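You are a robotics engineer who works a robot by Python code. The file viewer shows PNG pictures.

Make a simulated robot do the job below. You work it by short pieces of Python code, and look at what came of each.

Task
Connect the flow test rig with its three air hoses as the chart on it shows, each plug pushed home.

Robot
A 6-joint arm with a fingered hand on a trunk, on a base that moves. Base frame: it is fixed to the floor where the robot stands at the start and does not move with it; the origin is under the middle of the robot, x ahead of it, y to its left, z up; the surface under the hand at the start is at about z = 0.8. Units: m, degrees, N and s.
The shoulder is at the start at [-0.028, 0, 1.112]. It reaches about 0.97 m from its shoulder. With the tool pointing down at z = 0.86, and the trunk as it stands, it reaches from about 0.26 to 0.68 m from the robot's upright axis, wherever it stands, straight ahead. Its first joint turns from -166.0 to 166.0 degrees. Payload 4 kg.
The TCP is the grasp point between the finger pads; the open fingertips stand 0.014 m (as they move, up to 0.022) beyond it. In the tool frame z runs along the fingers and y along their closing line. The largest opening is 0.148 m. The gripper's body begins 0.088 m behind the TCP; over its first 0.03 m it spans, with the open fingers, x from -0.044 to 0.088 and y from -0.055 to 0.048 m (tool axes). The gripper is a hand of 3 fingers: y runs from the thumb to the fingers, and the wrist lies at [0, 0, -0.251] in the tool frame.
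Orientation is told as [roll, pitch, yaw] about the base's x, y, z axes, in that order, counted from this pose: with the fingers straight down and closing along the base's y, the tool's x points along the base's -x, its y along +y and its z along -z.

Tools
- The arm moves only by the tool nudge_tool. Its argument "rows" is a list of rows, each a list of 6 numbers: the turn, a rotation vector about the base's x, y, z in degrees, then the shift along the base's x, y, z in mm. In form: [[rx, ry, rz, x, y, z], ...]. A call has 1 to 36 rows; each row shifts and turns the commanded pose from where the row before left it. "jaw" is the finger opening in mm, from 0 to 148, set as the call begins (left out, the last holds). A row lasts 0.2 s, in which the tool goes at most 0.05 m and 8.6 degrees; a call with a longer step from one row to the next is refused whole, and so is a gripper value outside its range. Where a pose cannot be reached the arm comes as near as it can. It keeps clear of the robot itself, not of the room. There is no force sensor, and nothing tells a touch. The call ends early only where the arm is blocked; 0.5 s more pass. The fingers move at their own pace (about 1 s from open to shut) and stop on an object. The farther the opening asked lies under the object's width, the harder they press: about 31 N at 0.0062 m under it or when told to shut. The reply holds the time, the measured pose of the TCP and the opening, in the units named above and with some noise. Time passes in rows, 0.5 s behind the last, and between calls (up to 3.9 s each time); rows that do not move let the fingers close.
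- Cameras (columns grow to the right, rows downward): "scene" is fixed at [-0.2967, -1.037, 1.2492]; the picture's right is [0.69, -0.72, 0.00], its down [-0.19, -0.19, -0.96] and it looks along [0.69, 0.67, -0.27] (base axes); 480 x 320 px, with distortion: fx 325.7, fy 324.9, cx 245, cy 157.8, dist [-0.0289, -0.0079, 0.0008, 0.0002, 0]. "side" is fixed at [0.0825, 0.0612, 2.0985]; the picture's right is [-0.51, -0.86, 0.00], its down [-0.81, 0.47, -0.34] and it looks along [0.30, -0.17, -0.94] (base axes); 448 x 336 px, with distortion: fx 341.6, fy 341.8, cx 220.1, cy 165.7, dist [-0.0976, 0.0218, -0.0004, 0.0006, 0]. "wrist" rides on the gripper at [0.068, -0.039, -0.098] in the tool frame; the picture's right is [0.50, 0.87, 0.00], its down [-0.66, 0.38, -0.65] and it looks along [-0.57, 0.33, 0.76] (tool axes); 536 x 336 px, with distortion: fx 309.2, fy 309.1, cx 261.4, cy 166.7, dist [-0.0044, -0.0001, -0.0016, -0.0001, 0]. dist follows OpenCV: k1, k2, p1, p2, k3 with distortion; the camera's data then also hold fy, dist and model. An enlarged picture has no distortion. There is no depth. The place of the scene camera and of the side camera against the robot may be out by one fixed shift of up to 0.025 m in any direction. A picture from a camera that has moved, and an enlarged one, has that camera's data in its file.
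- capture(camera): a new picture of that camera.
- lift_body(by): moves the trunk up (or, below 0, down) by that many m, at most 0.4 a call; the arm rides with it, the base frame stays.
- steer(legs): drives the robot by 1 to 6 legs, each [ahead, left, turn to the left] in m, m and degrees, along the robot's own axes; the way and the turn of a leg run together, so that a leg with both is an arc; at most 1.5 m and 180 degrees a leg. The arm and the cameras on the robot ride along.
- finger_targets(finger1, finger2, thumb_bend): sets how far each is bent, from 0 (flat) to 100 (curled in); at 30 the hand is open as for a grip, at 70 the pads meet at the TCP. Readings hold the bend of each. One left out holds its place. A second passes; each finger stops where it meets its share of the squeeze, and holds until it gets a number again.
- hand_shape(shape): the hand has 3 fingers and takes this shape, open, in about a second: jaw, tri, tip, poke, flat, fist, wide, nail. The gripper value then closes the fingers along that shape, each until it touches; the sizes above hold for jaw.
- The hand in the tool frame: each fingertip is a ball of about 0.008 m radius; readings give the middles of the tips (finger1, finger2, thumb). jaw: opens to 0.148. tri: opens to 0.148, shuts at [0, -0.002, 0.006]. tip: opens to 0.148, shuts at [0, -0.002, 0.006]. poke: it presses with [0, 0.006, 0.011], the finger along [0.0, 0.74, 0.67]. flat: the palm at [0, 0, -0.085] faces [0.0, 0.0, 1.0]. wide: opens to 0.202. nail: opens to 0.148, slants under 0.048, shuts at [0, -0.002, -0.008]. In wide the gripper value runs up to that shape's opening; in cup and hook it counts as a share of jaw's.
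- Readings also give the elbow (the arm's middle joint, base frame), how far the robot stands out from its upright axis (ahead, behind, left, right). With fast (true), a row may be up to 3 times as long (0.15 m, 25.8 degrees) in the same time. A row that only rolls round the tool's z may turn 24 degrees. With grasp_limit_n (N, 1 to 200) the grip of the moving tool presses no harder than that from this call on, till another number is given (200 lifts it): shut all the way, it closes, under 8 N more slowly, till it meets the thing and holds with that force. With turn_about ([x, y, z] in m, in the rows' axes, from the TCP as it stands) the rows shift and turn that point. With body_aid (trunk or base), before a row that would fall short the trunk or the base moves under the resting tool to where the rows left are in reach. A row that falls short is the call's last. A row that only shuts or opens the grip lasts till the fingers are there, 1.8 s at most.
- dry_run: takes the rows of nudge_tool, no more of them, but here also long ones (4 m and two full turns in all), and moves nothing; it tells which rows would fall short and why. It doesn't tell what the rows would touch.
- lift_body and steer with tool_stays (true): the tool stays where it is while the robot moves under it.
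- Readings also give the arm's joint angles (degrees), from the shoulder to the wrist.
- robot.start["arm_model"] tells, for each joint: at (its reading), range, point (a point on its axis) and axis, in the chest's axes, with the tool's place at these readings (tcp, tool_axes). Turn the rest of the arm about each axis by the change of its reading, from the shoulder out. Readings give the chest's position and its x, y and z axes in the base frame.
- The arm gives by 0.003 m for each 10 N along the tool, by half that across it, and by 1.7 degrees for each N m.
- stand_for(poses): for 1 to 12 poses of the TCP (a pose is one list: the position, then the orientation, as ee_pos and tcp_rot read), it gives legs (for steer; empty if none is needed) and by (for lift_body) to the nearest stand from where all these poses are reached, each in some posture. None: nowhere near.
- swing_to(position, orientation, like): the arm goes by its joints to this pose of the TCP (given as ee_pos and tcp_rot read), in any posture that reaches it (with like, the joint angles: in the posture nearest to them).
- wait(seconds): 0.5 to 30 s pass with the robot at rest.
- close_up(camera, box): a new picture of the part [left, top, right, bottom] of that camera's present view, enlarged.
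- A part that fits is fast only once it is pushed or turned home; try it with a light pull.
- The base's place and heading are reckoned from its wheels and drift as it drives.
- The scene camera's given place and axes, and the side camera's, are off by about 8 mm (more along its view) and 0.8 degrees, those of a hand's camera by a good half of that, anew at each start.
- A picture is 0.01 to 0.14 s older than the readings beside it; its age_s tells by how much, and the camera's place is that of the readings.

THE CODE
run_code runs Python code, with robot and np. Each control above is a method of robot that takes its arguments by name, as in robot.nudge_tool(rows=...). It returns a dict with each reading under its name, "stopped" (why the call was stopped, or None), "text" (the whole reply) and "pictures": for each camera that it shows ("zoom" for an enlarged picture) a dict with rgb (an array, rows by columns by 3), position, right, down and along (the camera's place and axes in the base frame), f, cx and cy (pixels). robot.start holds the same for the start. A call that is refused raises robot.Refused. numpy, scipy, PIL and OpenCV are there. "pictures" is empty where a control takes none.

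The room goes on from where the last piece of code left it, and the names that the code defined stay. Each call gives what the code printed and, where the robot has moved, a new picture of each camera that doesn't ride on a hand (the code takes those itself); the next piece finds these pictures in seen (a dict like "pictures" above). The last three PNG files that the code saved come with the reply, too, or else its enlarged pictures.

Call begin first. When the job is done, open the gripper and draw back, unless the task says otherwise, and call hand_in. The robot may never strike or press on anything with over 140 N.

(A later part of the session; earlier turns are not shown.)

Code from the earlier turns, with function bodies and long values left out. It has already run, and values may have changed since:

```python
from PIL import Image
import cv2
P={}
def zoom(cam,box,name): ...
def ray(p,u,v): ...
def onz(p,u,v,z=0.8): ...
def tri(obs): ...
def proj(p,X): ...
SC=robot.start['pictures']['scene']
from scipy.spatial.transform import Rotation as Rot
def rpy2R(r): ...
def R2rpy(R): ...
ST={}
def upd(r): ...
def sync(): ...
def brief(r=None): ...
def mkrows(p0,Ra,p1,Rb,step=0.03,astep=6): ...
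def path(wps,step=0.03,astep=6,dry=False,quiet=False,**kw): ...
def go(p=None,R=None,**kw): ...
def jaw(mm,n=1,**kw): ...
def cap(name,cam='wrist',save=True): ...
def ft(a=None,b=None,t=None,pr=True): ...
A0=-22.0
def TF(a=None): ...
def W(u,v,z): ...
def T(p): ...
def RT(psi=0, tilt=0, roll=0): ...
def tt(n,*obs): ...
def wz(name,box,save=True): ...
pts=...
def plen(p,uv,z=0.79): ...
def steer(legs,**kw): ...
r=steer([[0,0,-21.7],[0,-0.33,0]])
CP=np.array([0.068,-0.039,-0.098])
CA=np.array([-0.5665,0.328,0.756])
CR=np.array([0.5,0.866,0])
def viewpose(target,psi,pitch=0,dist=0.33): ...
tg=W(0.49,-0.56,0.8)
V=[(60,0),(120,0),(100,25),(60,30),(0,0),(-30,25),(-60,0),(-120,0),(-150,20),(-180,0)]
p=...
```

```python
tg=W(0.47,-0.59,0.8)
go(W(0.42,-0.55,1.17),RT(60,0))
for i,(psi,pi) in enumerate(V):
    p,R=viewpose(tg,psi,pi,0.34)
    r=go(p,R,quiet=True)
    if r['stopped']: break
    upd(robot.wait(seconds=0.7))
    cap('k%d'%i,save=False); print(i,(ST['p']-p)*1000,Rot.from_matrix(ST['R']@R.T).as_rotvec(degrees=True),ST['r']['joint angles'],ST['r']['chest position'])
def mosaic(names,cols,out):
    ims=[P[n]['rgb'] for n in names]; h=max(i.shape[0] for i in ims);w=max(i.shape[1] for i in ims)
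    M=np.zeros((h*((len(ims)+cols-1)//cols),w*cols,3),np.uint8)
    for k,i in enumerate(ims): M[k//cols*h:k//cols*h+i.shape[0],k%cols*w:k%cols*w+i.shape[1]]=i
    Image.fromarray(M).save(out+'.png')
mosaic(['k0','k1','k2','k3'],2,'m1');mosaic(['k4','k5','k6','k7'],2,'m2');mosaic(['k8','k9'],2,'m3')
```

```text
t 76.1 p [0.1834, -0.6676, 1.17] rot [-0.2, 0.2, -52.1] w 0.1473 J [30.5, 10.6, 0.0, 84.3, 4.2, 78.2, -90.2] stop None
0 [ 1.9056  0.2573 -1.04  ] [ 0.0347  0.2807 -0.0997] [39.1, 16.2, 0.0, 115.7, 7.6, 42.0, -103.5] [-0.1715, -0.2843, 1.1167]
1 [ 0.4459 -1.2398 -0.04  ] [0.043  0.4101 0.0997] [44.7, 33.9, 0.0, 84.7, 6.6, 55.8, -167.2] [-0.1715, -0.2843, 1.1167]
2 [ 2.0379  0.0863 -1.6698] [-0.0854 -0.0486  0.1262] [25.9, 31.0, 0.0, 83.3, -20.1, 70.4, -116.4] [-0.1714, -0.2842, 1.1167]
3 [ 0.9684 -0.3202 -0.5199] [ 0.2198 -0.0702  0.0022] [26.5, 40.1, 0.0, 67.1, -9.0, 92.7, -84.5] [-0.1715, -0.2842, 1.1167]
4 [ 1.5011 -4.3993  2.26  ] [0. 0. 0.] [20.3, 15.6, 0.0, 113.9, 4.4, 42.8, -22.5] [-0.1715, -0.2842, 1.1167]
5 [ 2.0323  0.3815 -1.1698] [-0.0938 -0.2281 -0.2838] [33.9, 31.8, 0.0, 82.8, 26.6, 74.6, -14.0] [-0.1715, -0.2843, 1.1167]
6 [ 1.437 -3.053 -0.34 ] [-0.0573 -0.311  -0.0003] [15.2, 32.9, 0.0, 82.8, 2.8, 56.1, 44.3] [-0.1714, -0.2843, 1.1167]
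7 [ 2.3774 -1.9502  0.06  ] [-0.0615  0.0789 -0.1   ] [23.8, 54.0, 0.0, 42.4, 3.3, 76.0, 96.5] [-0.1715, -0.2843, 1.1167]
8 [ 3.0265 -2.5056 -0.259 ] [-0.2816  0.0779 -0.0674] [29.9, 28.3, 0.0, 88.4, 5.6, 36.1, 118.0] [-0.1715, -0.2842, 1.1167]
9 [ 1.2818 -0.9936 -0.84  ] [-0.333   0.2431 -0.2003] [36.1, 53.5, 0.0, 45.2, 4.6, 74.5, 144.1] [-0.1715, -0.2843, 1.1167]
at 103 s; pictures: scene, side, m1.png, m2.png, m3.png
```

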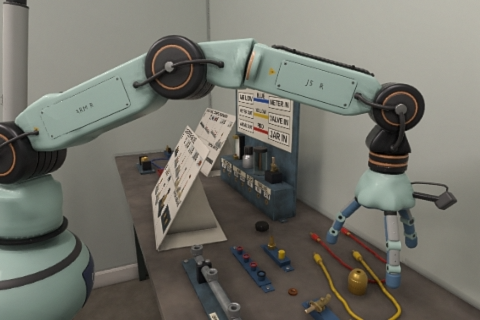

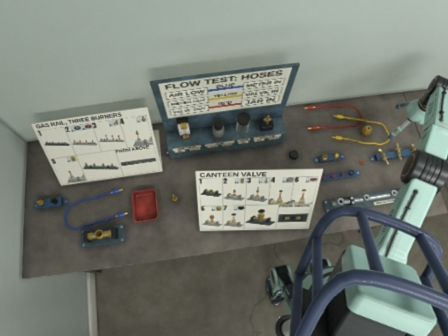

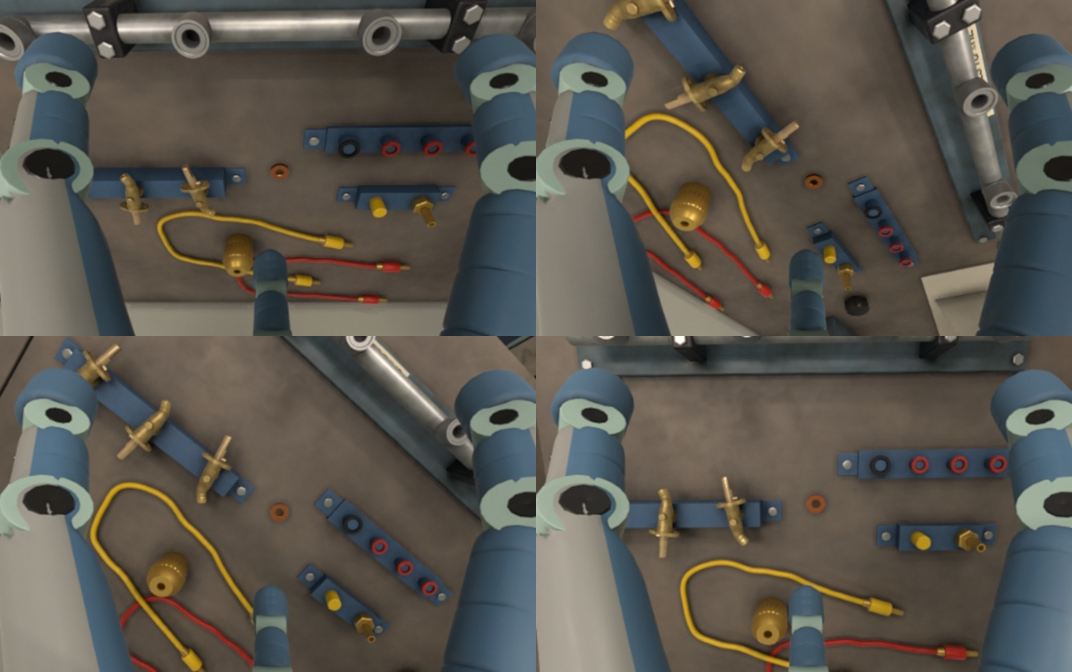

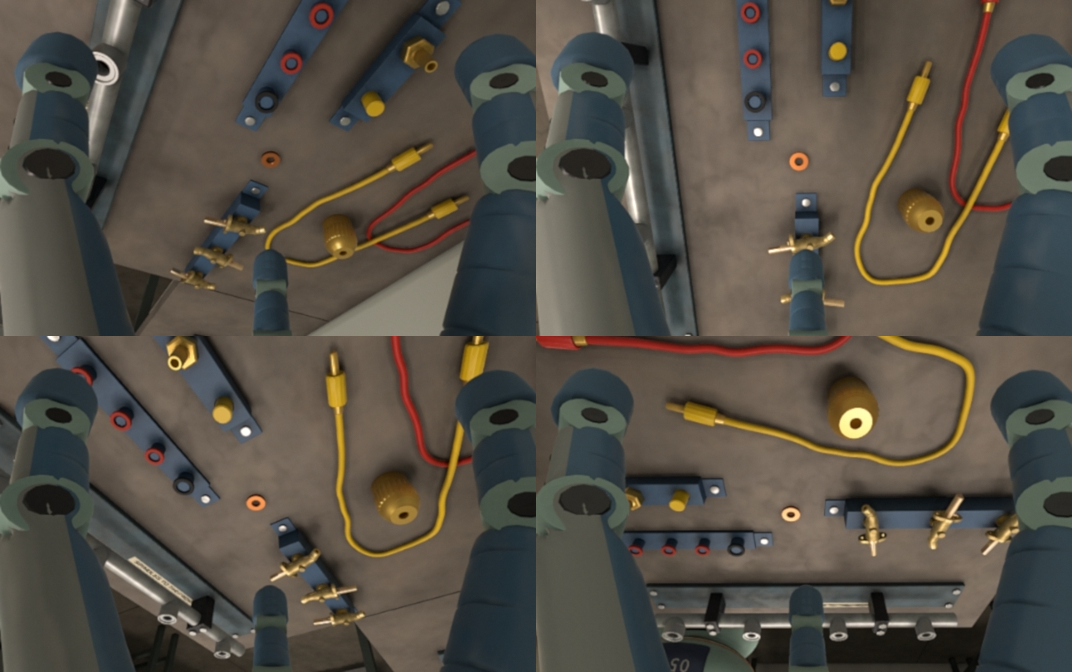

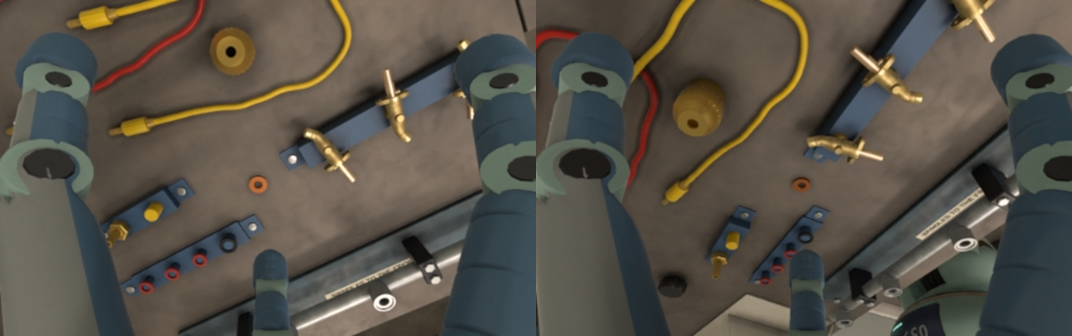

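```python
off={0:(0,0),1:(536,0),2:(0,336),3:(536,336),4:(0,0),5:(536,0),6:(0,336),7:(536,336),8:(0,0),9:(536,0)}
OB={
'wash':{0:(280,171),1:(814,182),2:(279,512),3:(815,504),4:(270,159),5:(799,161),6:(256,502),7:(791,514),8:(258,184),9:(801,185)},
'sA':{0:(236,178),1:(787,156),2:(241,491),3:(772,511),4:(256,190),5:(806,202),6:(283,528),7:(834,510),8:(292,159),9:(819,154)},
'sB':{0:(314,141),1:(860,188),2:(327,502),3:(847,464),4:(250,120),5:(758,132),6:(206,498),7:(765,541),8:(253,227),9:(819,215)},
'sC':{0:(346,196),1:(817,233),2:(310,577),3:(886,536),4:(345,121),5:(835,87),6:(246,432),7:(715,491),8:(182,191),9:(745,215)},
'r1':{0:(392,149),1:(885,232),2:(379,547),3:(920,465),4:(291,63),5:(752,58),6:(155,456),7:(703,549),8:(199,260),9:(791,254)},
'r2':{0:(434,148),1:(896,248),2:(405,568),3:(959,464),4:(321,15),5:(749,12),6:(122,421),7:(670,549),8:(173,274),9:(779,267)},
'cap':{0:(237,269),1:(688,221),2:(164,586),3:(768,635),4:(343,253),5:(930,221),6:(404,515),7:(855,423),8:(231,51),9:(694,124)},
}
def refine(img,u,v,kind):
    im=img.astype(float); r=7 if kind in('s','cap') else 11
    for it in range(3):
        x0,y0=int(round(u)),int(round(v)); ys,xs=np.mgrid[max(0,y0-r):y0+r+1,x0-r:x0+r+1]; w=im[ys,xs]
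        m=(xs-u)**2+(ys-v)**2<=r*r
        if kind=='s': s=w[...,0]
        elif kind=='cap': s=-w[...,0]; m=(xs-u)**2+(ys-v)**2<=36
        else: s=(w[...,0]-w[...,2])/(w.sum(-1)+30)
        lo,hi=np.percentile(s[m],25),np.percentile(s[m],97); wt=np.clip((s-lo)/(hi-lo)*2-0.6,0,1)*m
        if kind in('r','w'):
            from scipy.ndimage import binary_fill_holes
            wt=np.maximum(wt,binary_fill_holes(wt>0.5)&~(cv2.dilate((~binary_fill_holes(wt>0.5)).astype(np.uint8),np.ones((3,3)))>0))
        u,v=(wt*xs).sum()/wt.sum(),(wt*ys).sum()/wt.sum()
    return u,v
obs=[]
for n,d in OB.items():
    for i,(u,v) in d.items():
        u-=off[i][0];v-=off[i][1]; k={'w':'w','s':'s','r':'r','c':'cap'}[n[0]]
        a,b=refine(P['k%d'%i]['rgb'],u,v,k)
        if np.hypot(a-u,b-v)>1.6: a,b=u,v
        obs.append((n,'k%d'%i,a,b))
from scipy.optimize import least_squares
def Rc(p): return np.array([p['right'],p['down'],p['along']]).T
def corr(p,m,dp=None):
    q=dict(p); C=Rc(p); pos=np.array(p['position'])+C@m[:3]; C=C@Rot.from_rotvec(m[3:6]).as_matrix()
    if dp is not None: pos=pos+dp[:3]; C=Rot.from_rotvec(dp[3:]).as_matrix()@C
    q['position']=pos;q['right'],q['down'],q['along']=C.T; return q
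def BA(obs,sp=0.0005,sr=0.1,m0=np.zeros(6)):
    names=sorted({o[0] for o in obs}); vs=sorted({o[1] for o in obs})
    X0=np.array([tri([(P[o[1]],o[2],o[3]) for o in obs if o[0]==n])[0] for n in names])
    def res(x):
        m=x[:6];X=x[6:6+3*len(names)].reshape(-1,3);D=x[6+3*len(names):].reshape(-1,6)
        C={v:corr(P[v],m,D[k]) for k,v in enumerate(vs)}
        e=np.concatenate([(proj(C[v],X[names.index(n)])-(a,b))/0.4 for n,v,a,b in obs])
        return np.r_[e,(D[:,:3]/sp).ravel(),(D[:,3:]/np.radians(sr)).ravel(),m[:3]/0.006,m[3:]/0.01]
    s=least_squares(res,np.r_[m0,X0.ravel(),np.zeros(6*len(vs))],loss='soft_l1',x_scale=0.001)
    cov=np.linalg.inv(s.jac.T@s.jac); x=s.x
    print('m mm',x[:3]*1000,'deg',np.degrees(x[3:6]),'sd',np.sqrt(np.diag(cov))[:3]*1000,np.degrees(np.sqrt(np.diag(cov))[3:6]))
    print('rms px',np.sqrt(np.mean(s.fun[:2*len(obs)]**2))*0.4)
    D=x[6+3*len(names):].reshape(-1,6); print(np.c_[D[:,:3]*1000,np.degrees(D[:,3:])].round(2))
    for n,X in zip(names,x[6:].reshape(-1,3)): print(n,T(X))
    return x[:6]
M=BA(obs)
for i in range(10):
    p=P['k%d'%i]; print(p['tR'].T@(p['position']-p['tp']),p['tR'].T@p['along'])
```

```text
m mm [-5.4849 -4.113  -0.4386] deg [-0.0751 -0.1769 -0.7088] sd [1.533  1.1922 5.9869] [0.1497 0.2508 0.4342]
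rms px 0.5660335908505668
[[ 0.13 -0.26 -0.04 -0.08 -0.07 -0.04]
 [-0.05 -0.01  0.79 -0.   -0.06  0.11]
 [-0.1   0.2  -0.01  0.06  0.03 -0.05]
 [ 0.04 -0.06  0.04 -0.01 -0.01 -0.02]
 [-0.17  0.13 -0.34  0.18  0.05 -0.01]
 [-0.01  0.21 -0.42  0.08  0.01  0.1 ]
 [ 0.25 -0.36  0.51 -0.11  0.01  0.05]
 [-0.02  0.28  0.01  0.06 -0.    0.03]
 [ 0.03  0.07 -0.14 -0.02 -0.02 -0.09]
 [-0.07 -0.24 -0.04 -0.01  0.05 -0.03]]
cap [ 0.5955 -0.6257  0.8456]
r1 [ 0.4217 -0.4737  0.82  ]
r2 [ 0.4208 -0.4346  0.8197]
sA [ 0.4736 -0.6236  0.8053]
sB [ 0.4226 -0.5451  0.8062]
sC [ 0.5008 -0.4992  0.8066]
wash [ 0.4658 -0.5766  0.8032]
[ 0.0693 -0.0397 -0.0972] [-0.5651  0.3281  0.7569]
[ 0.07   -0.0402 -0.0972] [-0.5678  0.3249  0.7564]
[ 0.0704 -0.0401 -0.0989] [-0.5666  0.3279  0.756 ]
[ 0.0685 -0.0391 -0.0981] [-0.5653  0.3252  0.758 ]
[ 0.0668 -0.0389 -0.0988] [-0.5644  0.3277  0.7576]
[ 0.0671 -0.0398 -0.0997] [-0.5644  0.3266  0.7582]
[ 0.0675 -0.0409 -0.0976] [-0.567   0.3259  0.7565]
[ 0.0687 -0.039  -0.0982] [-0.5649  0.3261  0.758 ]
[ 0.0686 -0.0372 -0.0982] [-0.5668  0.3258  0.7568]
[ 0.069  -0.0407 -0.0989] [-0.5666  0.3279  0.7559]
at 103 s; pictures: none, as the robot has not moved
```

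```python
for k in range(5):
    r=upd(robot.wait(seconds=0.5)); c=robot.capture(camera='wrist'); print(r['ee_pos'],r['tcp_rot'],c.get('ee_pos'),c['pictures']['wrist']['position'],c['pictures']['wrist']['along'])
go(W(0.5,-0.62,1.03),RT(-60,0))
V2=[(-60,10,(0.0,0.0),0.27),(-60,10,(0.06,-0.05),0.33),(0,15,(-0.03,0.03),0.42),(60,25,(0.07,0.0),0.3),(60,25,(-0.07,0.0),0.3),(60,25,(0,0.07),0.28),(90,15,(0.05,0.05),0.27)]
X={n:W(*x) for n,x in dict(cap=(0.5955,-0.6257,0.8456),r1=(0.4217,-0.4737,0.82),r2=(0.4208,-0.4346,0.8197),sA=(0.4736,-0.6236,0.8053),sB=(0.4226,-0.5451,0.8062),sC=(0.5008,-0.4992,0.8066),wash=(0.4658,-0.5766,0.8032)).items()}
ims=[]
for i,(psi,pi,d,ds) in enumerate(V2):
    p,R=viewpose(tg+W(d[0],d[1],0),psi,pi,ds); print(T(p))
    assert T(p)[1]<-0.43 and p[2]>0.92
    r=go(p,R,quiet=True)
    if r['stopped']: break
    upd(robot.wait(seconds=0.5))
    q=cap('k%d'%(10+i),save=False); im=q['rgb'].copy()
    for n,x in X.items():
        u,v=proj(corr(q,M),x); cv2.circle(im,(int(round(u)),int(round(v))),12,(0,255,0),1)
    P['t%d'%i]={'rgb':im}
mosaic(['t0','t1','t2','t3'],2,'m1');mosaic(['t4','t5','t6'],2,'m2')
```

```text
[0.2366, -0.8668, 0.9582] [0.1, 0.4, 67.8] None [ 0.2486 -0.9455  1.0575] [-0.0927  0.6441 -0.7594]
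[0.2366, -0.8668, 0.9581] [0.1, 0.4, 67.8] None [ 0.2486 -0.9455  1.0575] [-0.0927  0.6441 -0.7594]
[0.2366, -0.8668, 0.9581] [0.1, 0.4, 67.8] None [ 0.2487 -0.9455  1.0575] [-0.0927  0.6441 -0.7593]
[0.2366, -0.8667, 0.9581] [0.1, 0.4, 67.8] None [ 0.2487 -0.9455  1.0575] [-0.0927  0.6441 -0.7594]
[0.2366, -0.8668, 0.9581] [0.1, 0.4, 67.8] None [ 0.2486 -0.9455  1.0575] [-0.0927  0.644  -0.7594]
t 110.0 p [0.2344, -0.7624, 1.0299] rot [0.3, 0.3, -171.8] w 0.1473 J [31.5, 32.0, 0.0, 73.4, 4.8, 67.2, 27.6] stop None
[ 0.5088 -0.5219  0.9216]
[ 0.5842 -0.5452  0.9731]
[ 0.373  -0.4451  1.0629]
[ 0.4875 -0.5905  0.9666]
[ 0.3475 -0.5905  0.9666]
[ 0.423  -0.5205  0.9474]
[ 0.4617 -0.5742  0.928 ]
at 126 s; pictures: scene, side, m1.png, m2.png
```

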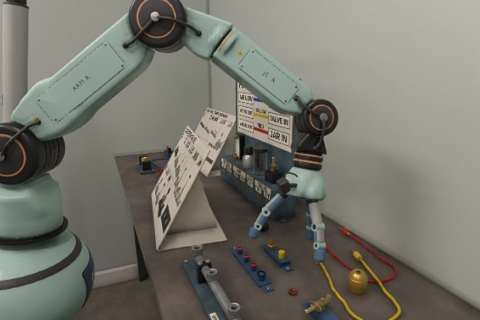

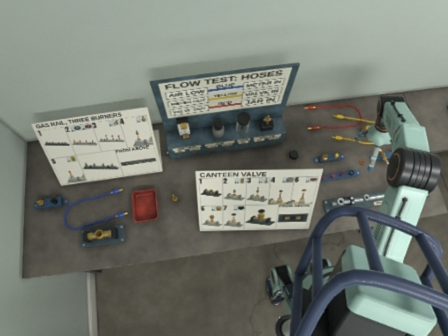

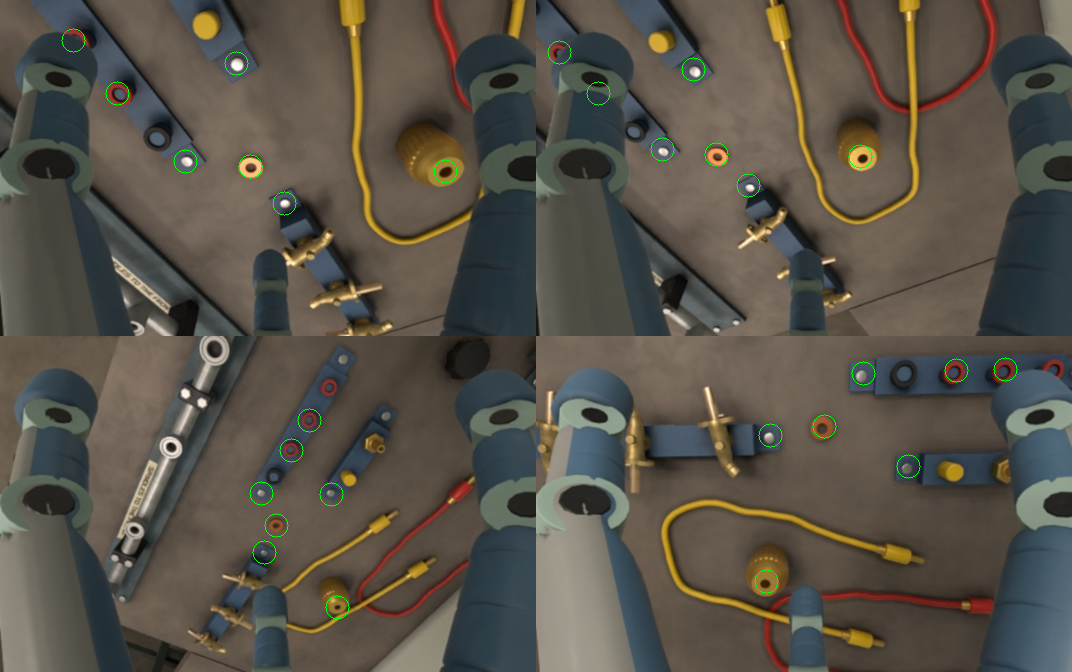

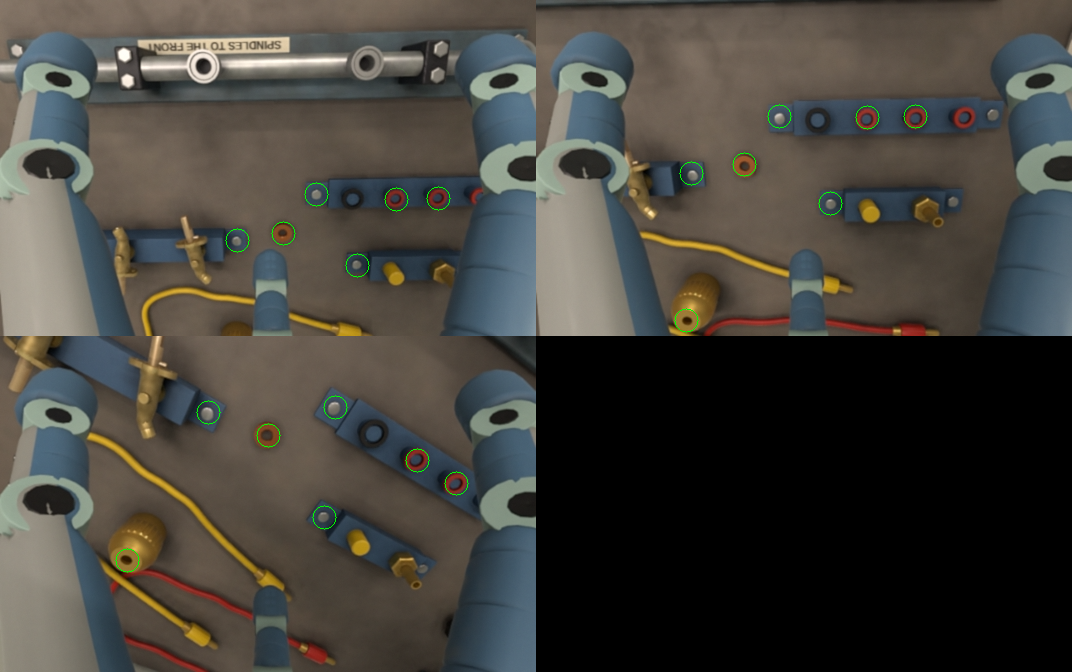

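```python
vis={10:['r1','sB','sC','wash','sA','cap'],11:['sB','sC','wash','sA','cap'],12:['r1','r2','sB','sC','wash','cap'],13:['r1','r2','sB','sC','wash','sA','cap'],14:['r1','r2','sB','sC','wash','sA'],15:['r1','r2','sB','sC','wash','sA','cap'],16:['r1','r2','sB','sC','wash','sA','cap']}
obs2=list(obs)
for i,ns in vis.items():
    q=P['k%d'%i]
    for n in ns:
        u,v=proj(corr(q,M),X[n]); k={'w':'w','s':'s','r':'r','c':'cap'}[n[0]]
        a,b=refine(q['rgb'],u,v,k)
        if np.hypot(a-u,b-v)<3: obs2.append((n,'k%d'%i,a,b))
print(len(obs2))
obs3=[o for o in obs2 if o[0] not in('r1','r2')]
M=BA(obs2,0.0007,0.12,M); M_=BA(obs3,0.0007,0.12,M)
E=np.array([P['k%d'%i]['tR'].T@(P['k%d'%i]['position']-P['k%d'%i]['tp']) for i in range(17)]); print(E.mean(0),E.std(0))
```

```text
109
m mm [-4.6644 -4.2207 -4.148 ] deg [-0.0063 -0.2944 -0.4023] sd [0.8555 0.9992 2.0842] [0.1213 0.1468 0.2426]
rms px 0.5141120143261411
[[ 0.06 -0.45 -0.21 -0.16 -0.06 -0.04]
 [-0.12 -0.24  1.   -0.07 -0.06  0.12]
 [-0.04  0.3   0.12  0.04  0.06  0.03]
 [ 0.18  0.34 -0.43  0.07 -0.08  0.01]
 [ 0.45 -0.42 -0.08 -0.04 -0.08  0.02]
 [-0.1   0.39 -0.46  0.08  0.02 -0.02]
 [-0.19  0.22  0.23  0.05  0.01 -0.03]
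 [-0.26  0.33  0.57  0.    0.   -0.  ]
 [ 1.29  0.12 -0.03  0.03 -0.04  0.03]
 [-0.06  0.07  0.02  0.02  0.01 -0.08]
 [ 0.08 -0.38  0.14 -0.06 -0.02 -0.04]
 [-0.36  0.18 -0.37  0.11  0.06 -0.03]
 [-0.17  0.   -0.48  0.02  0.04  0.09]
 [ 0.26 -0.58  0.69 -0.12  0.01  0.02]
 [-0.16  0.26  0.02  0.04  0.    0.04]
 [-0.08  0.09 -0.22 -0.04 -0.01 -0.1 ]
 [-0.08 -0.44 -0.03 -0.02  0.04 -0.03]]
cap [ 0.5968 -0.6272  0.846 ]
r1 [ 0.4218 -0.4723  0.8195]
r2 [ 0.4212 -0.4326  0.8192]
sA [ 0.4733 -0.6244  0.8048]
sB [ 0.4222 -0.5448  0.8054]
sC [ 0.5016 -0.4987  0.806 ]
wash [ 0.4659 -0.5768  0.8027]
m mm [-4.7503 -3.6638 -4.5139] deg [ 0.05  -0.277 -0.267] sd [0.921  1.121  2.2417] [0.1477 0.1588 0.2508]
rms px 0.525207221662589
[[-0.39 -0.3   0.49 -0.11 -0.07 -0.04]
 [ 0.   -0.13  0.74 -0.05 -0.07  0.03]
 [ 0.24  0.48  0.4   0.05  0.05 -0.01]
 [ 0.16  0.29 -0.43  0.06 -0.07  0.01]
 [ 0.55 -0.37 -0.03 -0.03 -0.09  0.01]
 [-0.16  0.34 -0.5   0.07  0.03 -0.02]
 [-0.17  0.26  0.04  0.04  0.01  0.  ]
 [-0.03  0.23  0.38 -0.   -0.01 -0.04]
 [ 1.33  0.01 -0.11  0.01 -0.05  0.03]
 [-0.08 -0.    0.08  0.02  0.01 -0.07]
 [ 0.11 -0.38  0.02 -0.06 -0.02 -0.04]
 [-0.29  0.27 -0.27  0.1   0.05 -0.04]
 [-0.11  0.03 -0.54  0.03  0.03  0.1 ]
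 [-0.01 -1.13  0.2  -0.1   0.02  0.03]
 [-0.33  0.39 -0.18 -0.01 -0.    0.04]
 [-0.04 -0.04 -0.17 -0.02 -0.02 -0.05]
 [-0.04 -0.43  0.02 -0.02  0.03  0.05]]
cap [ 0.5967 -0.6274  0.8466]
sA [ 0.4734 -0.6244  0.8052]
sB [ 0.4225 -0.5446  0.8058]
sC [ 0.5019 -0.4988  0.8065]
wash [ 0.466  -0.5767  0.8032]
[ 0.0683 -0.0395 -0.0983] [0.0011 0.0011 0.0006]
at 126 s; pictures: none, as the robot has not moved
```

```python
M=(M+M_)/2
def C(n): return corr(P[n],M)
def tc(n,*obs):
    x,e=tri([(C(a),u,v) for a,u,v in obs]); print(n,T(x),e); return x
def look(name,Xw,zf=4,save=True,full=True):
    q=cap(name+'_f',save=False); u,v=proj(corr(q,M),Xw); w=536/zf;h=336/zf
    l=float(np.clip(u-w/2,0,536-w));t=float(np.clip(v-h/2,0,336-h))
    return wz(name,[l,t,l+w,t+h],save)
Y1=tc('yel near sleeve',('k13',897-536,554-336),('k16',270,579-336),('k11',778-536,22))
Y2=tc('yel far sleeve',('k13',860-536,638-336),('k16',197,634-336),('k12',418,570-336))
HY=[T(onz(C('k13'),u-536,v-336,0.803))[:2] for u,v in [(876,547),(820,532),(785,514),(750,510),(715,503),(680,510),(667,535),(674,575),(705,597),(760,610),(810,627),(842,634)]]
print(np.array(HY))
ft(30,30,100); ft(54,54)
go(Y1+W(0,-0.03,0.10),RT(85,15)); upd(robot.wait(seconds=0.5))
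look('y1',Y1,3)
go(Y1+W(-0.03,0.0,0.11),RT(20,15)); upd(robot.wait(seconds=0.5))
look('y2',Y1,3)
mosaic(['y1_f','y1','y2_f','y2'],2,'m1')
```

```text
yel near sleeve [ 0.5863 -0.5016  0.8051] [0.0029, 0.0024, 0.0007]
yel far sleeve [ 0.6844 -0.5332  0.809 ] [0.0012, 0.0011, 0.0004]
[[ 0.5823 -0.5206]
 [ 0.5662 -0.5769]
 [ 0.5476 -0.6111]
 [ 0.5436 -0.6449]
 [ 0.5366 -0.6782]
 [ 0.5436 -0.7125]
 [ 0.5695 -0.7281]
 [ 0.6134 -0.7259]
 [ 0.6391 -0.6961]
 [ 0.6547 -0.6389]
 [ 0.6759 -0.5855]
 [ 0.6849 -0.5506]]
(30, 30, 100) 0.0643 [30.0, 30.0, 82.0] [[0.0713, 0.0415, 0.0058], [-0.071, 0.041, 0.0053], [-0.0008, 0.0113, -0.0142]] None
(54, 54, None) 0.0436 [53.0, 54.0, 100.0] [[0.0336, 0.0184, 0.0056], [-0.032, 0.0185, 0.0059], [0.0001, 0.0273, -0.0413]] None
t 129.5 p [0.3438, -0.7153, 0.9049] rot [15.0, 0.2, -27.1] w 0.0412 J [25.4, 51.2, 0.0, 58.9, 18.9, 68.8, -117.3] stop None
t 132.6 p [0.3296, -0.6757, 0.9128] rot [15.3, 0.4, -92.2] w 0.041 J [22.3, 34.4, 0.0, 91.2, 22.3, 37.4, -57.4] stop None
at 133 s; pictures: scene, side, y1.png, y2.png, m1.png
```

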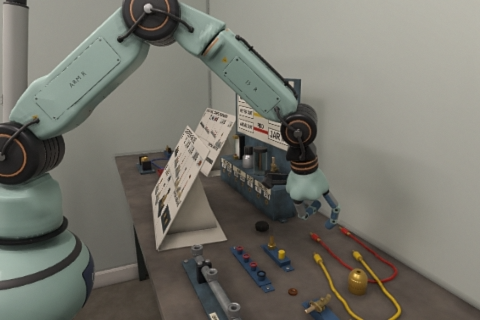

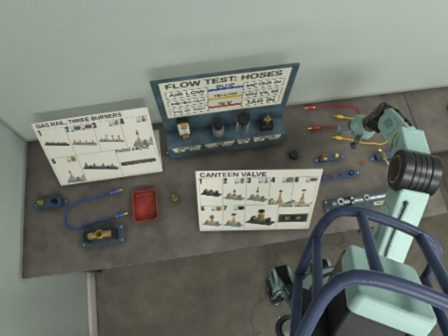

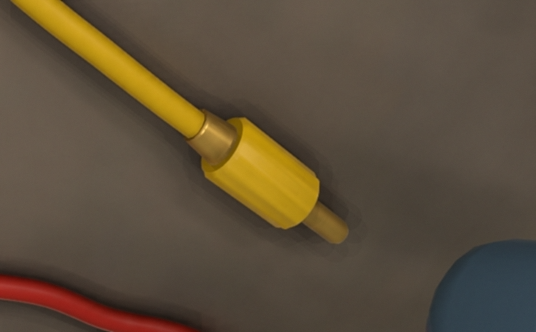

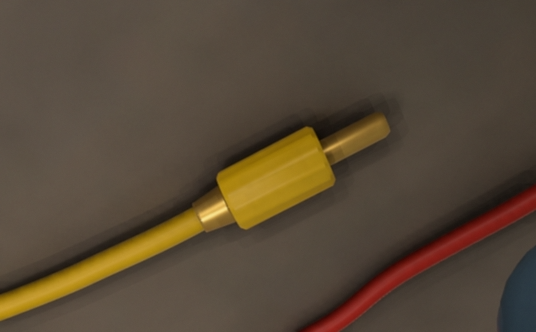

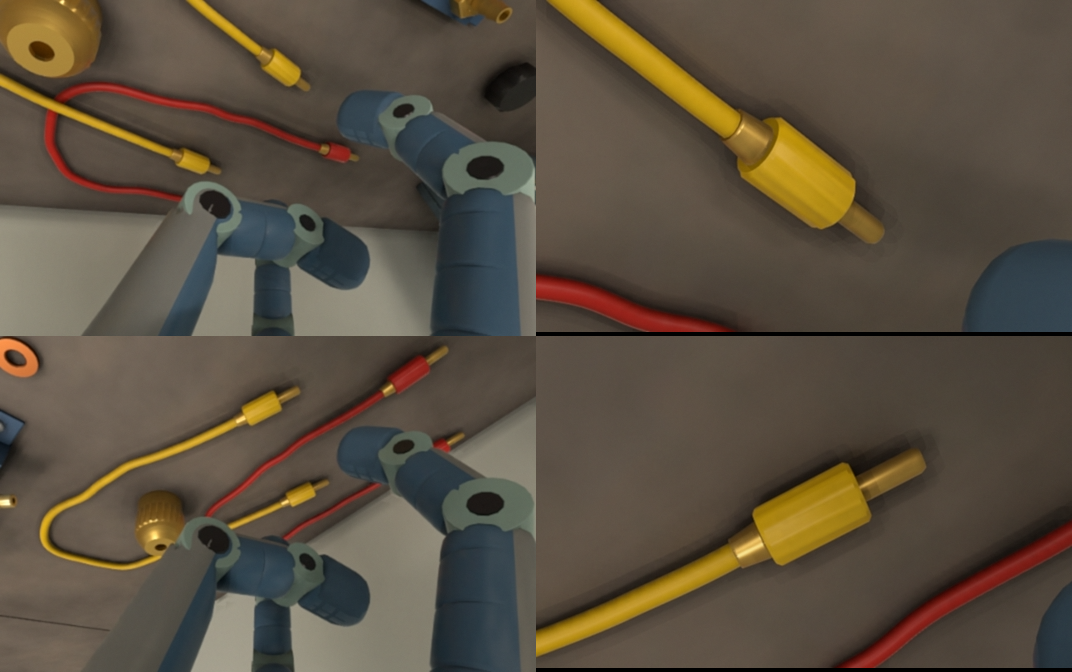

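```python
from scipy.ndimage import map_coordinates, gaussian_filter
from scipy.spatial import ConvexHull
DIM=dict(rt=0.003,lt=0.017,rs=0.0075,ls=0.026,ch=0.001,rf=0.0048,rf2=0.0037,lf=0.007)
def projN(p,Xs):
    d=np.atleast_2d(Xs)-np.array(p['position']);z=d@p['along'];x=d@p['right']/z;y=d@p['down']/z
    if 'dist' in p:
        k1,k2,p1,p2,k3=p['dist'];r2=x*x+y*y;s=1+k1*r2+k2*r2*r2
        x,y=x*s+2*p1*x*y+p2*(r2+2*x*x),y*s+p1*(r2+2*y*y)+2*p2*x*y
    return np.c_[p['cx']+p['f']*x,p['cy']+p.get('fy',p['f'])*y]
def parts(D):
    return dict(tip=[(0,D['rt']),(D['lt']-0.001,D['rt']),(D['lt'],D['rt']-0.0009)],
      sl=[(0,D['rs']-D['ch']),(-D['ch'],D['rs']),(-D['ls']+D['ch'],D['rs']),(-D['ls'],D['rs']-D['ch'])],
      fe=[(-D['ls'],D['rf']),(-D['ls']-D['lf'],D['rf2'])])
TH=np.linspace(0,2*np.pi,48,endpoint=False)
def ring(c,a,r,th=TH):
    e1=np.cross(a,[0,0,1.]) if abs(a[2])<0.9 else np.cross(a,[1.,0,0]); e1/=np.linalg.norm(e1); e2=np.cross(a,e1)
    return c+r*(np.outer(np.cos(th),e1)+np.outer(np.sin(th),e2))
def ppts(p,F,a,prof): return projN(p,np.vstack([ring(F+a*s,a,r) for s,r in prof]))
def hull(q): return q[ConvexHull(q).vertices]
def adir(az,el): az,el=np.radians(az+A0),np.radians(el); return np.array([np.cos(el)*np.cos(az),np.cos(el)*np.sin(az),np.sin(el)])
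def azel(a): t=T(a); return np.degrees(np.arctan2(t[1],t[0])),np.degrees(np.arcsin(t[2]/np.linalg.norm(t)))
def edgepts(p,F,a,D,k,use=('tip','sl','fe'),mask=None):
    im=gaussian_filter(p['rgb'].astype(float),(1,1,0)); H={n:hull(ppts(p,F,a,pr)) for n,pr in parts(D).items()}
    H['hose']=hull(ppts(p,F,a,[(-D['ls']-D['lf'],0.003),(-D['ls']-D['lf']-0.01,0.003)])); out=[]
    for n in use:
        h=H[n]; hh=np.vstack([h,h[:1]]); L=np.r_[0,np.cumsum(np.linalg.norm(np.diff(hh,axis=0),axis=1))]
        for s in np.arange(0,L[-1],5):
            i=np.searchsorted(L,s,side='right')-1; t=(hh[i+1]-hh[i]);t/=np.linalg.norm(t); q=hh[i]+t*(s-L[i]); nr=np.array([t[1],-t[0]])
            if any(cv2.pointPolygonTest(H[o].astype(np.float32),tuple(map(float,q)),True)>-3 for o in H if o!=n): continue
            if not(k+2<q[0]<im.shape[1]-k-2 and k+2<q[1]<im.shape[0]-k-2): continue
            if mask is not None and mask(q,n): continue
            ts=np.arange(-k,k+0.01,0.5); xy=q+np.outer(ts,nr)
            v=np.stack([map_coordinates(im[...,c],[xy[:,1],xy[:,0]],order=1) for c in range(3)],1)
            ch=(v-v.mean(1,keepdims=True))
            g=np.linalg.norm(np.gradient(ch,axis=0),axis=1)+0.15*np.abs(np.gradient(v.mean(1))); j=np.argmax(g*np.exp(-0.5*(ts/k)**2))
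            if g[j]<0.8 or j in(0,len(ts)-1): continue
            out.append((n,xy[j],nr))
    return out
def fitplug(names,F,az,el,free=(),z=None,ks=(14,8,5,3),use=('tip','sl','fe'),masks={},prior=None,out='fit',pr=True):
    D=dict(DIM); x=np.r_[F,np.radians(az),np.radians(el),[D[f] for f in free]]
    def un(x):
        D2=dict(D); D2.update(zip(free,x[5:])); return x[:3],adir(np.degrees(x[3]),np.degrees(x[4])),D2
    Cs={n:C(n) for n in names}
    for k in ks:
        E={n:edgepts(Cs[n],*un(x),k,use,masks.get(n)) for n in names}
        def res(x):
            F,a,D2=un(x); r=[]
            for n in names:
                Q={m:ppts(Cs[n],F,a,pr_) for m,pr_ in parts(D2).items()}
                r+=[(Q[m]@nr).max()-q@nr for m,q,nr in E[n]]
            if z is not None: r+=[(F[2]-z)/0.00005,x[4]/0.002]
            if prior is not None: r+=list(prior(F,a))
            return np.array(r)
        s=least_squares(res,x,loss='soft_l1',f_scale=1.0,x_scale=np.r_[[1e-3]*3,0.03,0.03,[1e-3]*len(free)]); x=s.x
    F,a,D2=un(x); ims=[]
    for n in names:
        im=P[n]['rgb'].copy()
        for m,pr_ in parts(D2).items(): cv2.polylines(im,[np.round(hull(ppts(Cs[n],F,a,pr_))*16).astype(np.int32)],True,(0,255,0),1,cv2.LINE_AA,4)
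        for m,q,nr in E[n]: cv2.circle(im,tuple(np.round(q).astype(int)),1,(255,0,255),-1)
        P['o_'+n]={'rgb':im}
    if out: mosaic(['o_'+n for n in names],min(2,len(names)),out)
    if pr: print('F',T(F),'az,el',np.round(azel(a),2),'med',np.median(np.abs(s.fun)).round(2),{f:round(D2[f]*1000,2) for f in free})
    return F,a,D2
t_=tc('tip',('y1',342,235),('y2',385,124)); b_=tc('fer',('y1',198,127),('y2',198,218))
a=(t_-b_)/np.linalg.norm(t_-b_); print(np.linalg.norm(t_-b_),azel(a))
F,a,D2=fitplug(['y1','y2'],t_-a*0.016,*azel(a),free=('rt','lt','rs','ls','rf','rf2','lf'))
```

```text
tip [ 0.5963 -0.475   0.8073] [0.0007, 0.0007]
fer [ 0.5825 -0.5219  0.8073] [0.0003, 0.0003]
0.0488728434767362 (np.float64(73.68389226140603), np.float64(-0.06721681402222067))
F [ 0.5913 -0.4898  0.8086] az,el [73.3  -1.17] med 0.35 {'rt': np.float64(2.94), 'lt': np.float64(15.95), 'rs': np.float64(7.28), 'ls': np.float64(27.54), 'rf': np.float64(4.37), 'rf2': np.float64(-0.0), 'lf': np.float64(31.54)}
at 133 s; pictures: fit.png
```

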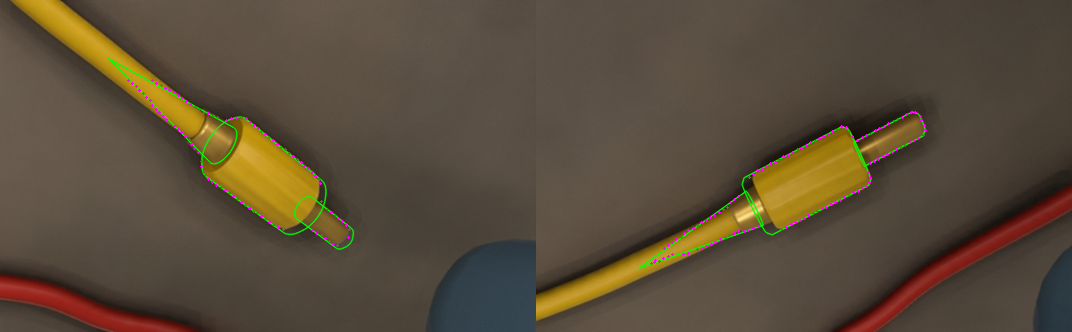

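```python
DIM.update(lt=0.016,rs=0.0073,ls=0.025,rf=0.0046,rf2=0.0036,lf=0.007)
F0=F.copy()
F2,a2,D2=fitplug(['y2'],F0,73.3,0,z=0.8075,free=('rt','lt','rs','ls'),use=('tip','sl'),ks=(6,4,3),out='f2')
F1,a1,D2=fitplug(['y1'],F0,73.3,0,z=0.8075,free=('rt','lt','rs','ls'),use=('tip','sl'),ks=(8,5,3),out='f1')
```

```text
F [ 0.5921 -0.4898  0.8075] az,el [74.1 -0. ] med 0.04 {'rt': np.float64(3.01), 'lt': np.float64(15.95), 'rs': np.float64(7.29), 'ls': np.float64(25.13)}
F [ 0.591  -0.4915  0.8075] az,el [74.01 -0.  ] med 0.15 {'rt': np.float64(2.92), 'lt': np.float64(16.05), 'rs': np.float64(7.43), 'ls': np.float64(24.81)}
at 133 s; pictures: f2.png, f1.png
```

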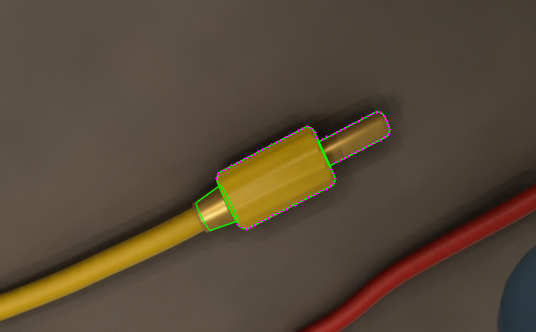

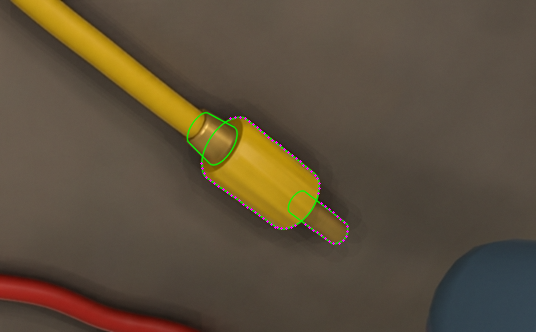

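```python
DIM.update(rs=0.0074)
G=np.array([0,0.009,0.006])
CP=np.array([0.0683,-0.0394,-0.098])
_Cs=np.mean([P['k%d'%i]['tR'].T@Rc(P['k%d'%i]) for i in range(17)],0); U_,_,V_=np.linalg.svd(_Cs); CM=U_@V_; print(CM.T)
def toolof(n):
    p=P[n]; R=Rc(p)@CM.T; U_,_,V_=np.linalg.svd(R); R=U_@V_; return np.array(p['position'])-R@CP,R
def intool(n,Xw): p,R=toolof(n); return R.T@(Xw-p)
def gpose(F,az,tilt=15,back=0.019,dz=0.0015):
    R=RT(az,tilt); return F-adir(az,0)*back+[0,0,dz]-R@G,R
Fy=(F1+F2)/2; azy=74.0
p,R=gpose(Fy,azy,18)
go(p+[0,0,0.06],R); ft(56,56); go(p+[0,0,0.022],R,step=0.015); upd(robot.wait(seconds=0.5))
look('y3',Fy-adir(azy,0)*0.008,3)
F3,a3,_=fitplug(['y3'],Fy,azy,0,z=0.8075,use=('tip','sl'))
tp,tR=toolof('y3'); print('cam-tool',T(tp),'read',T(ST['p']),'cmd',T(ST['cp']))
print('plug pinch point in tool',intool('y3',F3-a3*0.019),'want',G+R.T@np.array([0,0,-0.0235]))
mosaic(['y3_f','o_y3'],2,'m1')
```

```text
[[ 0.4996  0.8662  0.    ]
 [-0.6558  0.3783 -0.6533]
 [-0.5659  0.3264  0.7571]]
t 135.5 p [0.3494, -0.7007, 0.8722] rot [17.8, 0.2, -38.0] w 0.0412 J [25.4, 51.2, 0.0, 65.6, 24.3, 61.0, -111.3] stop None
(56, 56, None) 0.0393 [56.0, 56.0, 100.0] [[0.0284, 0.0169, 0.0065], [-0.0285, 0.0163, 0.0058], [-0.0007, 0.0289, -0.0377]] None
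t 137.4 p [0.349, -0.7017, 0.8324] rot [17.8, 0.1, -38.0] w 0.0393 J [25.2, 54.9, 0.0, 65.2, 25.2, 57.8, -112.7] stop None
F [ 0.5922 -0.4888  0.8075] az,el [74.15  0.05] med 0.04 {}
cam-tool [ 0.5871 -0.5198  0.8323] read [ 0.5864 -0.5199  0.8323] cmd [ 0.5835 -0.5189  0.8339]
plug pinch point in tool [0.0036 0.004  0.0273] want [0.     0.0017 0.0283]
at 138 s; pictures: scene, side, y3.png, fit.png, m1.png
```

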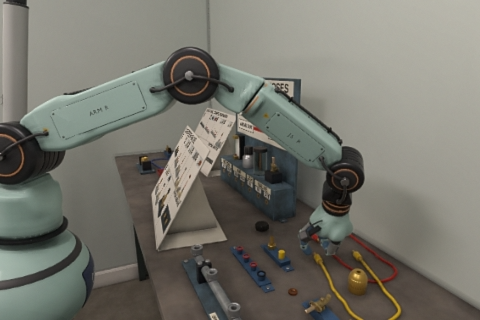

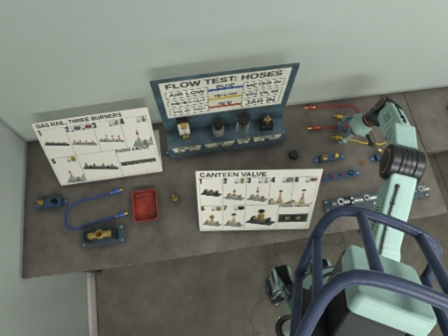

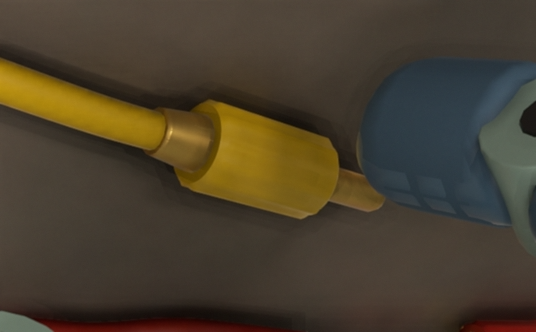

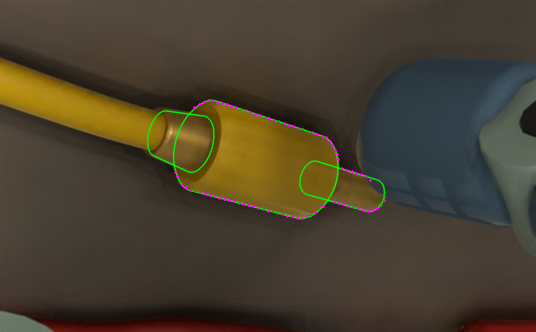

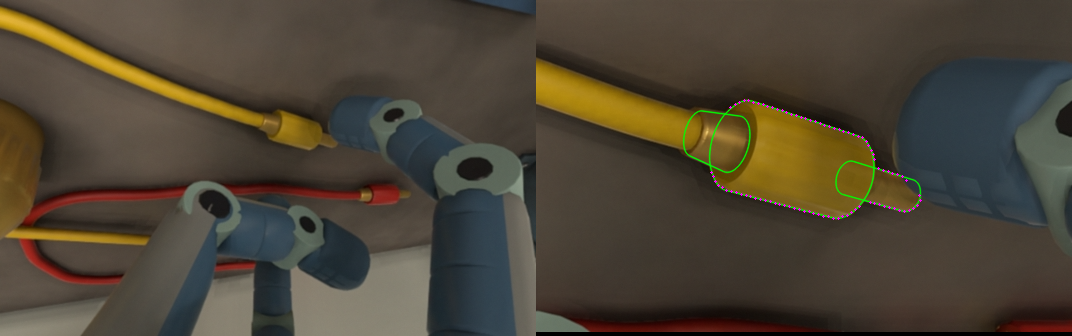

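```python
def est(n):
    tp,tR=toolof(n); return (tp+ST['p'])/2
def corrmove(n,F,az,tilt,dz=0.0,back=0.019,**kw):
    p,R=gpose(F,az,tilt,back); tp,_=toolof(n); d=p+[0,0,dz]-tp; print('move',T(d)*1000)
    return go(ST['cp']+d,R,step=0.008,**kw)
corrmove('y3',F3,74.1,18,0.0003); upd(robot.wait(seconds=0.5))
look('y4',Fy-adir(azy,0)*0.008,3)
F4,a4,_=fitplug(['y4'],Fy,azy,0,z=0.8075,use=('tip','sl'))
tp,tR=toolof('y4'); print('cam-tool',T(tp),'read',T(ST['p']),'cmd',T(ST['cp']),ST['r']['fingertips'])
print('plug pinch point in tool',intool('y4',F4-a4*0.019),'want',G+R.T@np.array([0,0,-0.0015]))
mosaic(['y4_f','o_y4'],2,'m1')
u,v=proj(SC,Fy); zoom('scene',[u-40,v-45,u+40,v+15],'sz')
```

```text
move [ -3.051    2.7323 -20.0353]
t 138.9 p [0.3464, -0.7007, 0.8122] rot [17.8, 0.2, -38.1] w 0.0391 J [25.0, 56.4, 0.0, 65.8, 25.8, 55.9, -113.6] stop None
F [ 0.5913 -0.4901  0.8075] az,el [74.1   0.01] med 0.25 {}
cam-tool [ 0.5835 -0.5193  0.8125] read [ 0.5835 -0.5199  0.8123] cmd [ 0.5804 -0.5162  0.8139] [[0.0284, 0.0169, 0.0065], [-0.0285, 0.0163, 0.0058], [-0.0007, 0.0289, -0.0377]]
plug pinch point in tool [0.0005 0.0091 0.0082] want [0.     0.0085 0.0074]
sz (320, 480, 3) {'position': [-0.2968, -1.037, 1.2492], 'right': [0.6927, -0.7212, 0.0], 'down': [-0.1949, -0.1872, -0.9628], 'along': [0.6944, 0.6669, -0.2703], 'f': 1716.2, 'cx': -175.8, 'cy': -240.7, 'age_s': 0.103}
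at 139 s; pictures: scene, side, fit.png, m1.png, sz.png
```

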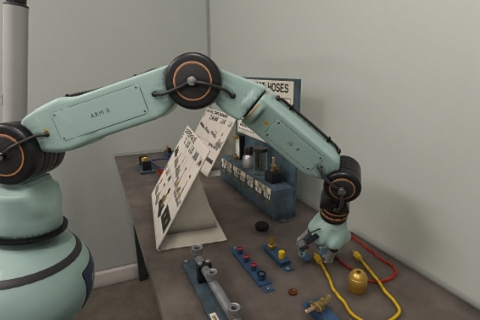

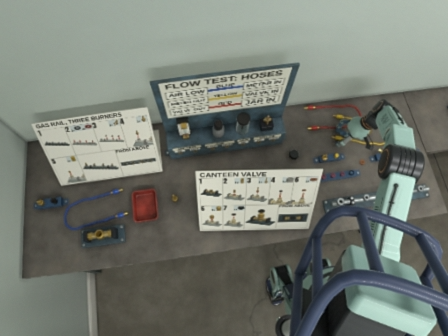

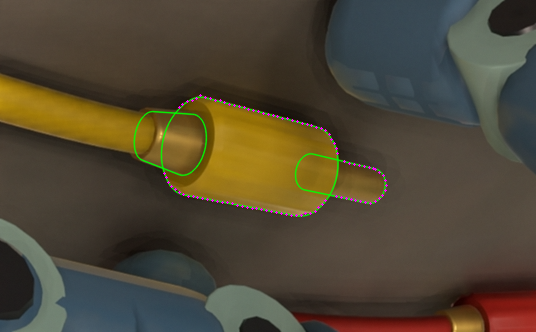

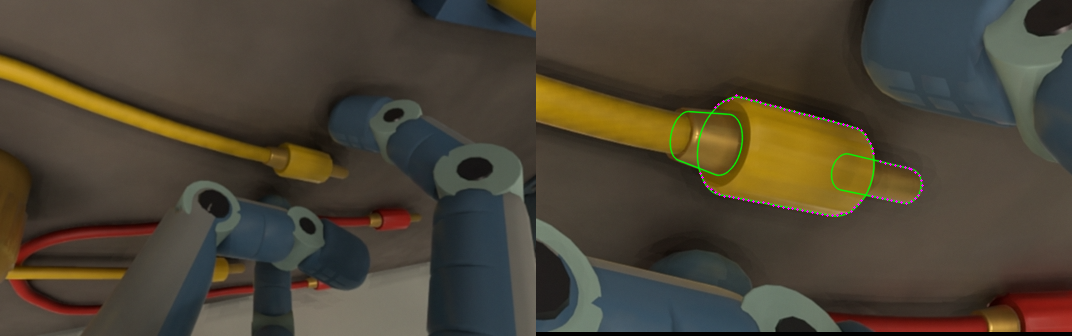

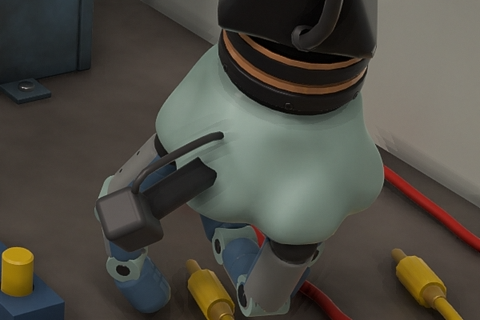

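```python
ft(61,61); ft(72,72); upd(robot.wait(seconds=0.5)); print(ST['r']['bend'],ST['r']['fingertips'])
look('y5',Fy-adir(azy,0)*0.008,3)
F5,a5,_=fitplug(['y5'],Fy,azy,0,z=0.8075,use=('tip','sl'))
print('plug F in tool',intool('y5',F5), toolof('y5')[1].T@a5)
mosaic(['y5_f','y5'],2,'m1')
```

```text
(61, 61, None) 0.0366 [61.0, 61.0, 100.0] [[0.0217, 0.0122, 0.0059], [-0.0217, 0.0129, 0.0062], [-0.0007, 0.0289, -0.0377]] None
(72, 72, None) 0.039 [65.0, 65.0, 100.0] [[0.0122, 0.0058, 0.0092], [-0.0122, 0.006, 0.0092], [-0.0007, 0.0289, -0.0377]] None
[65.0, 65.0, 100.0] [[0.0122, 0.0058, 0.0092], [-0.0122, 0.006, 0.0092], [-0.0007, 0.0289, -0.0377]]
F [ 0.5926 -0.4911  0.8075] az,el [73.3  0. ] med 0.2 {}
plug F in tool [-0.0009  0.0242  0.0181] [-0.012   0.9507  0.3098]
at 142 s; pictures: scene, side, y5.png, fit.png, m1.png
```

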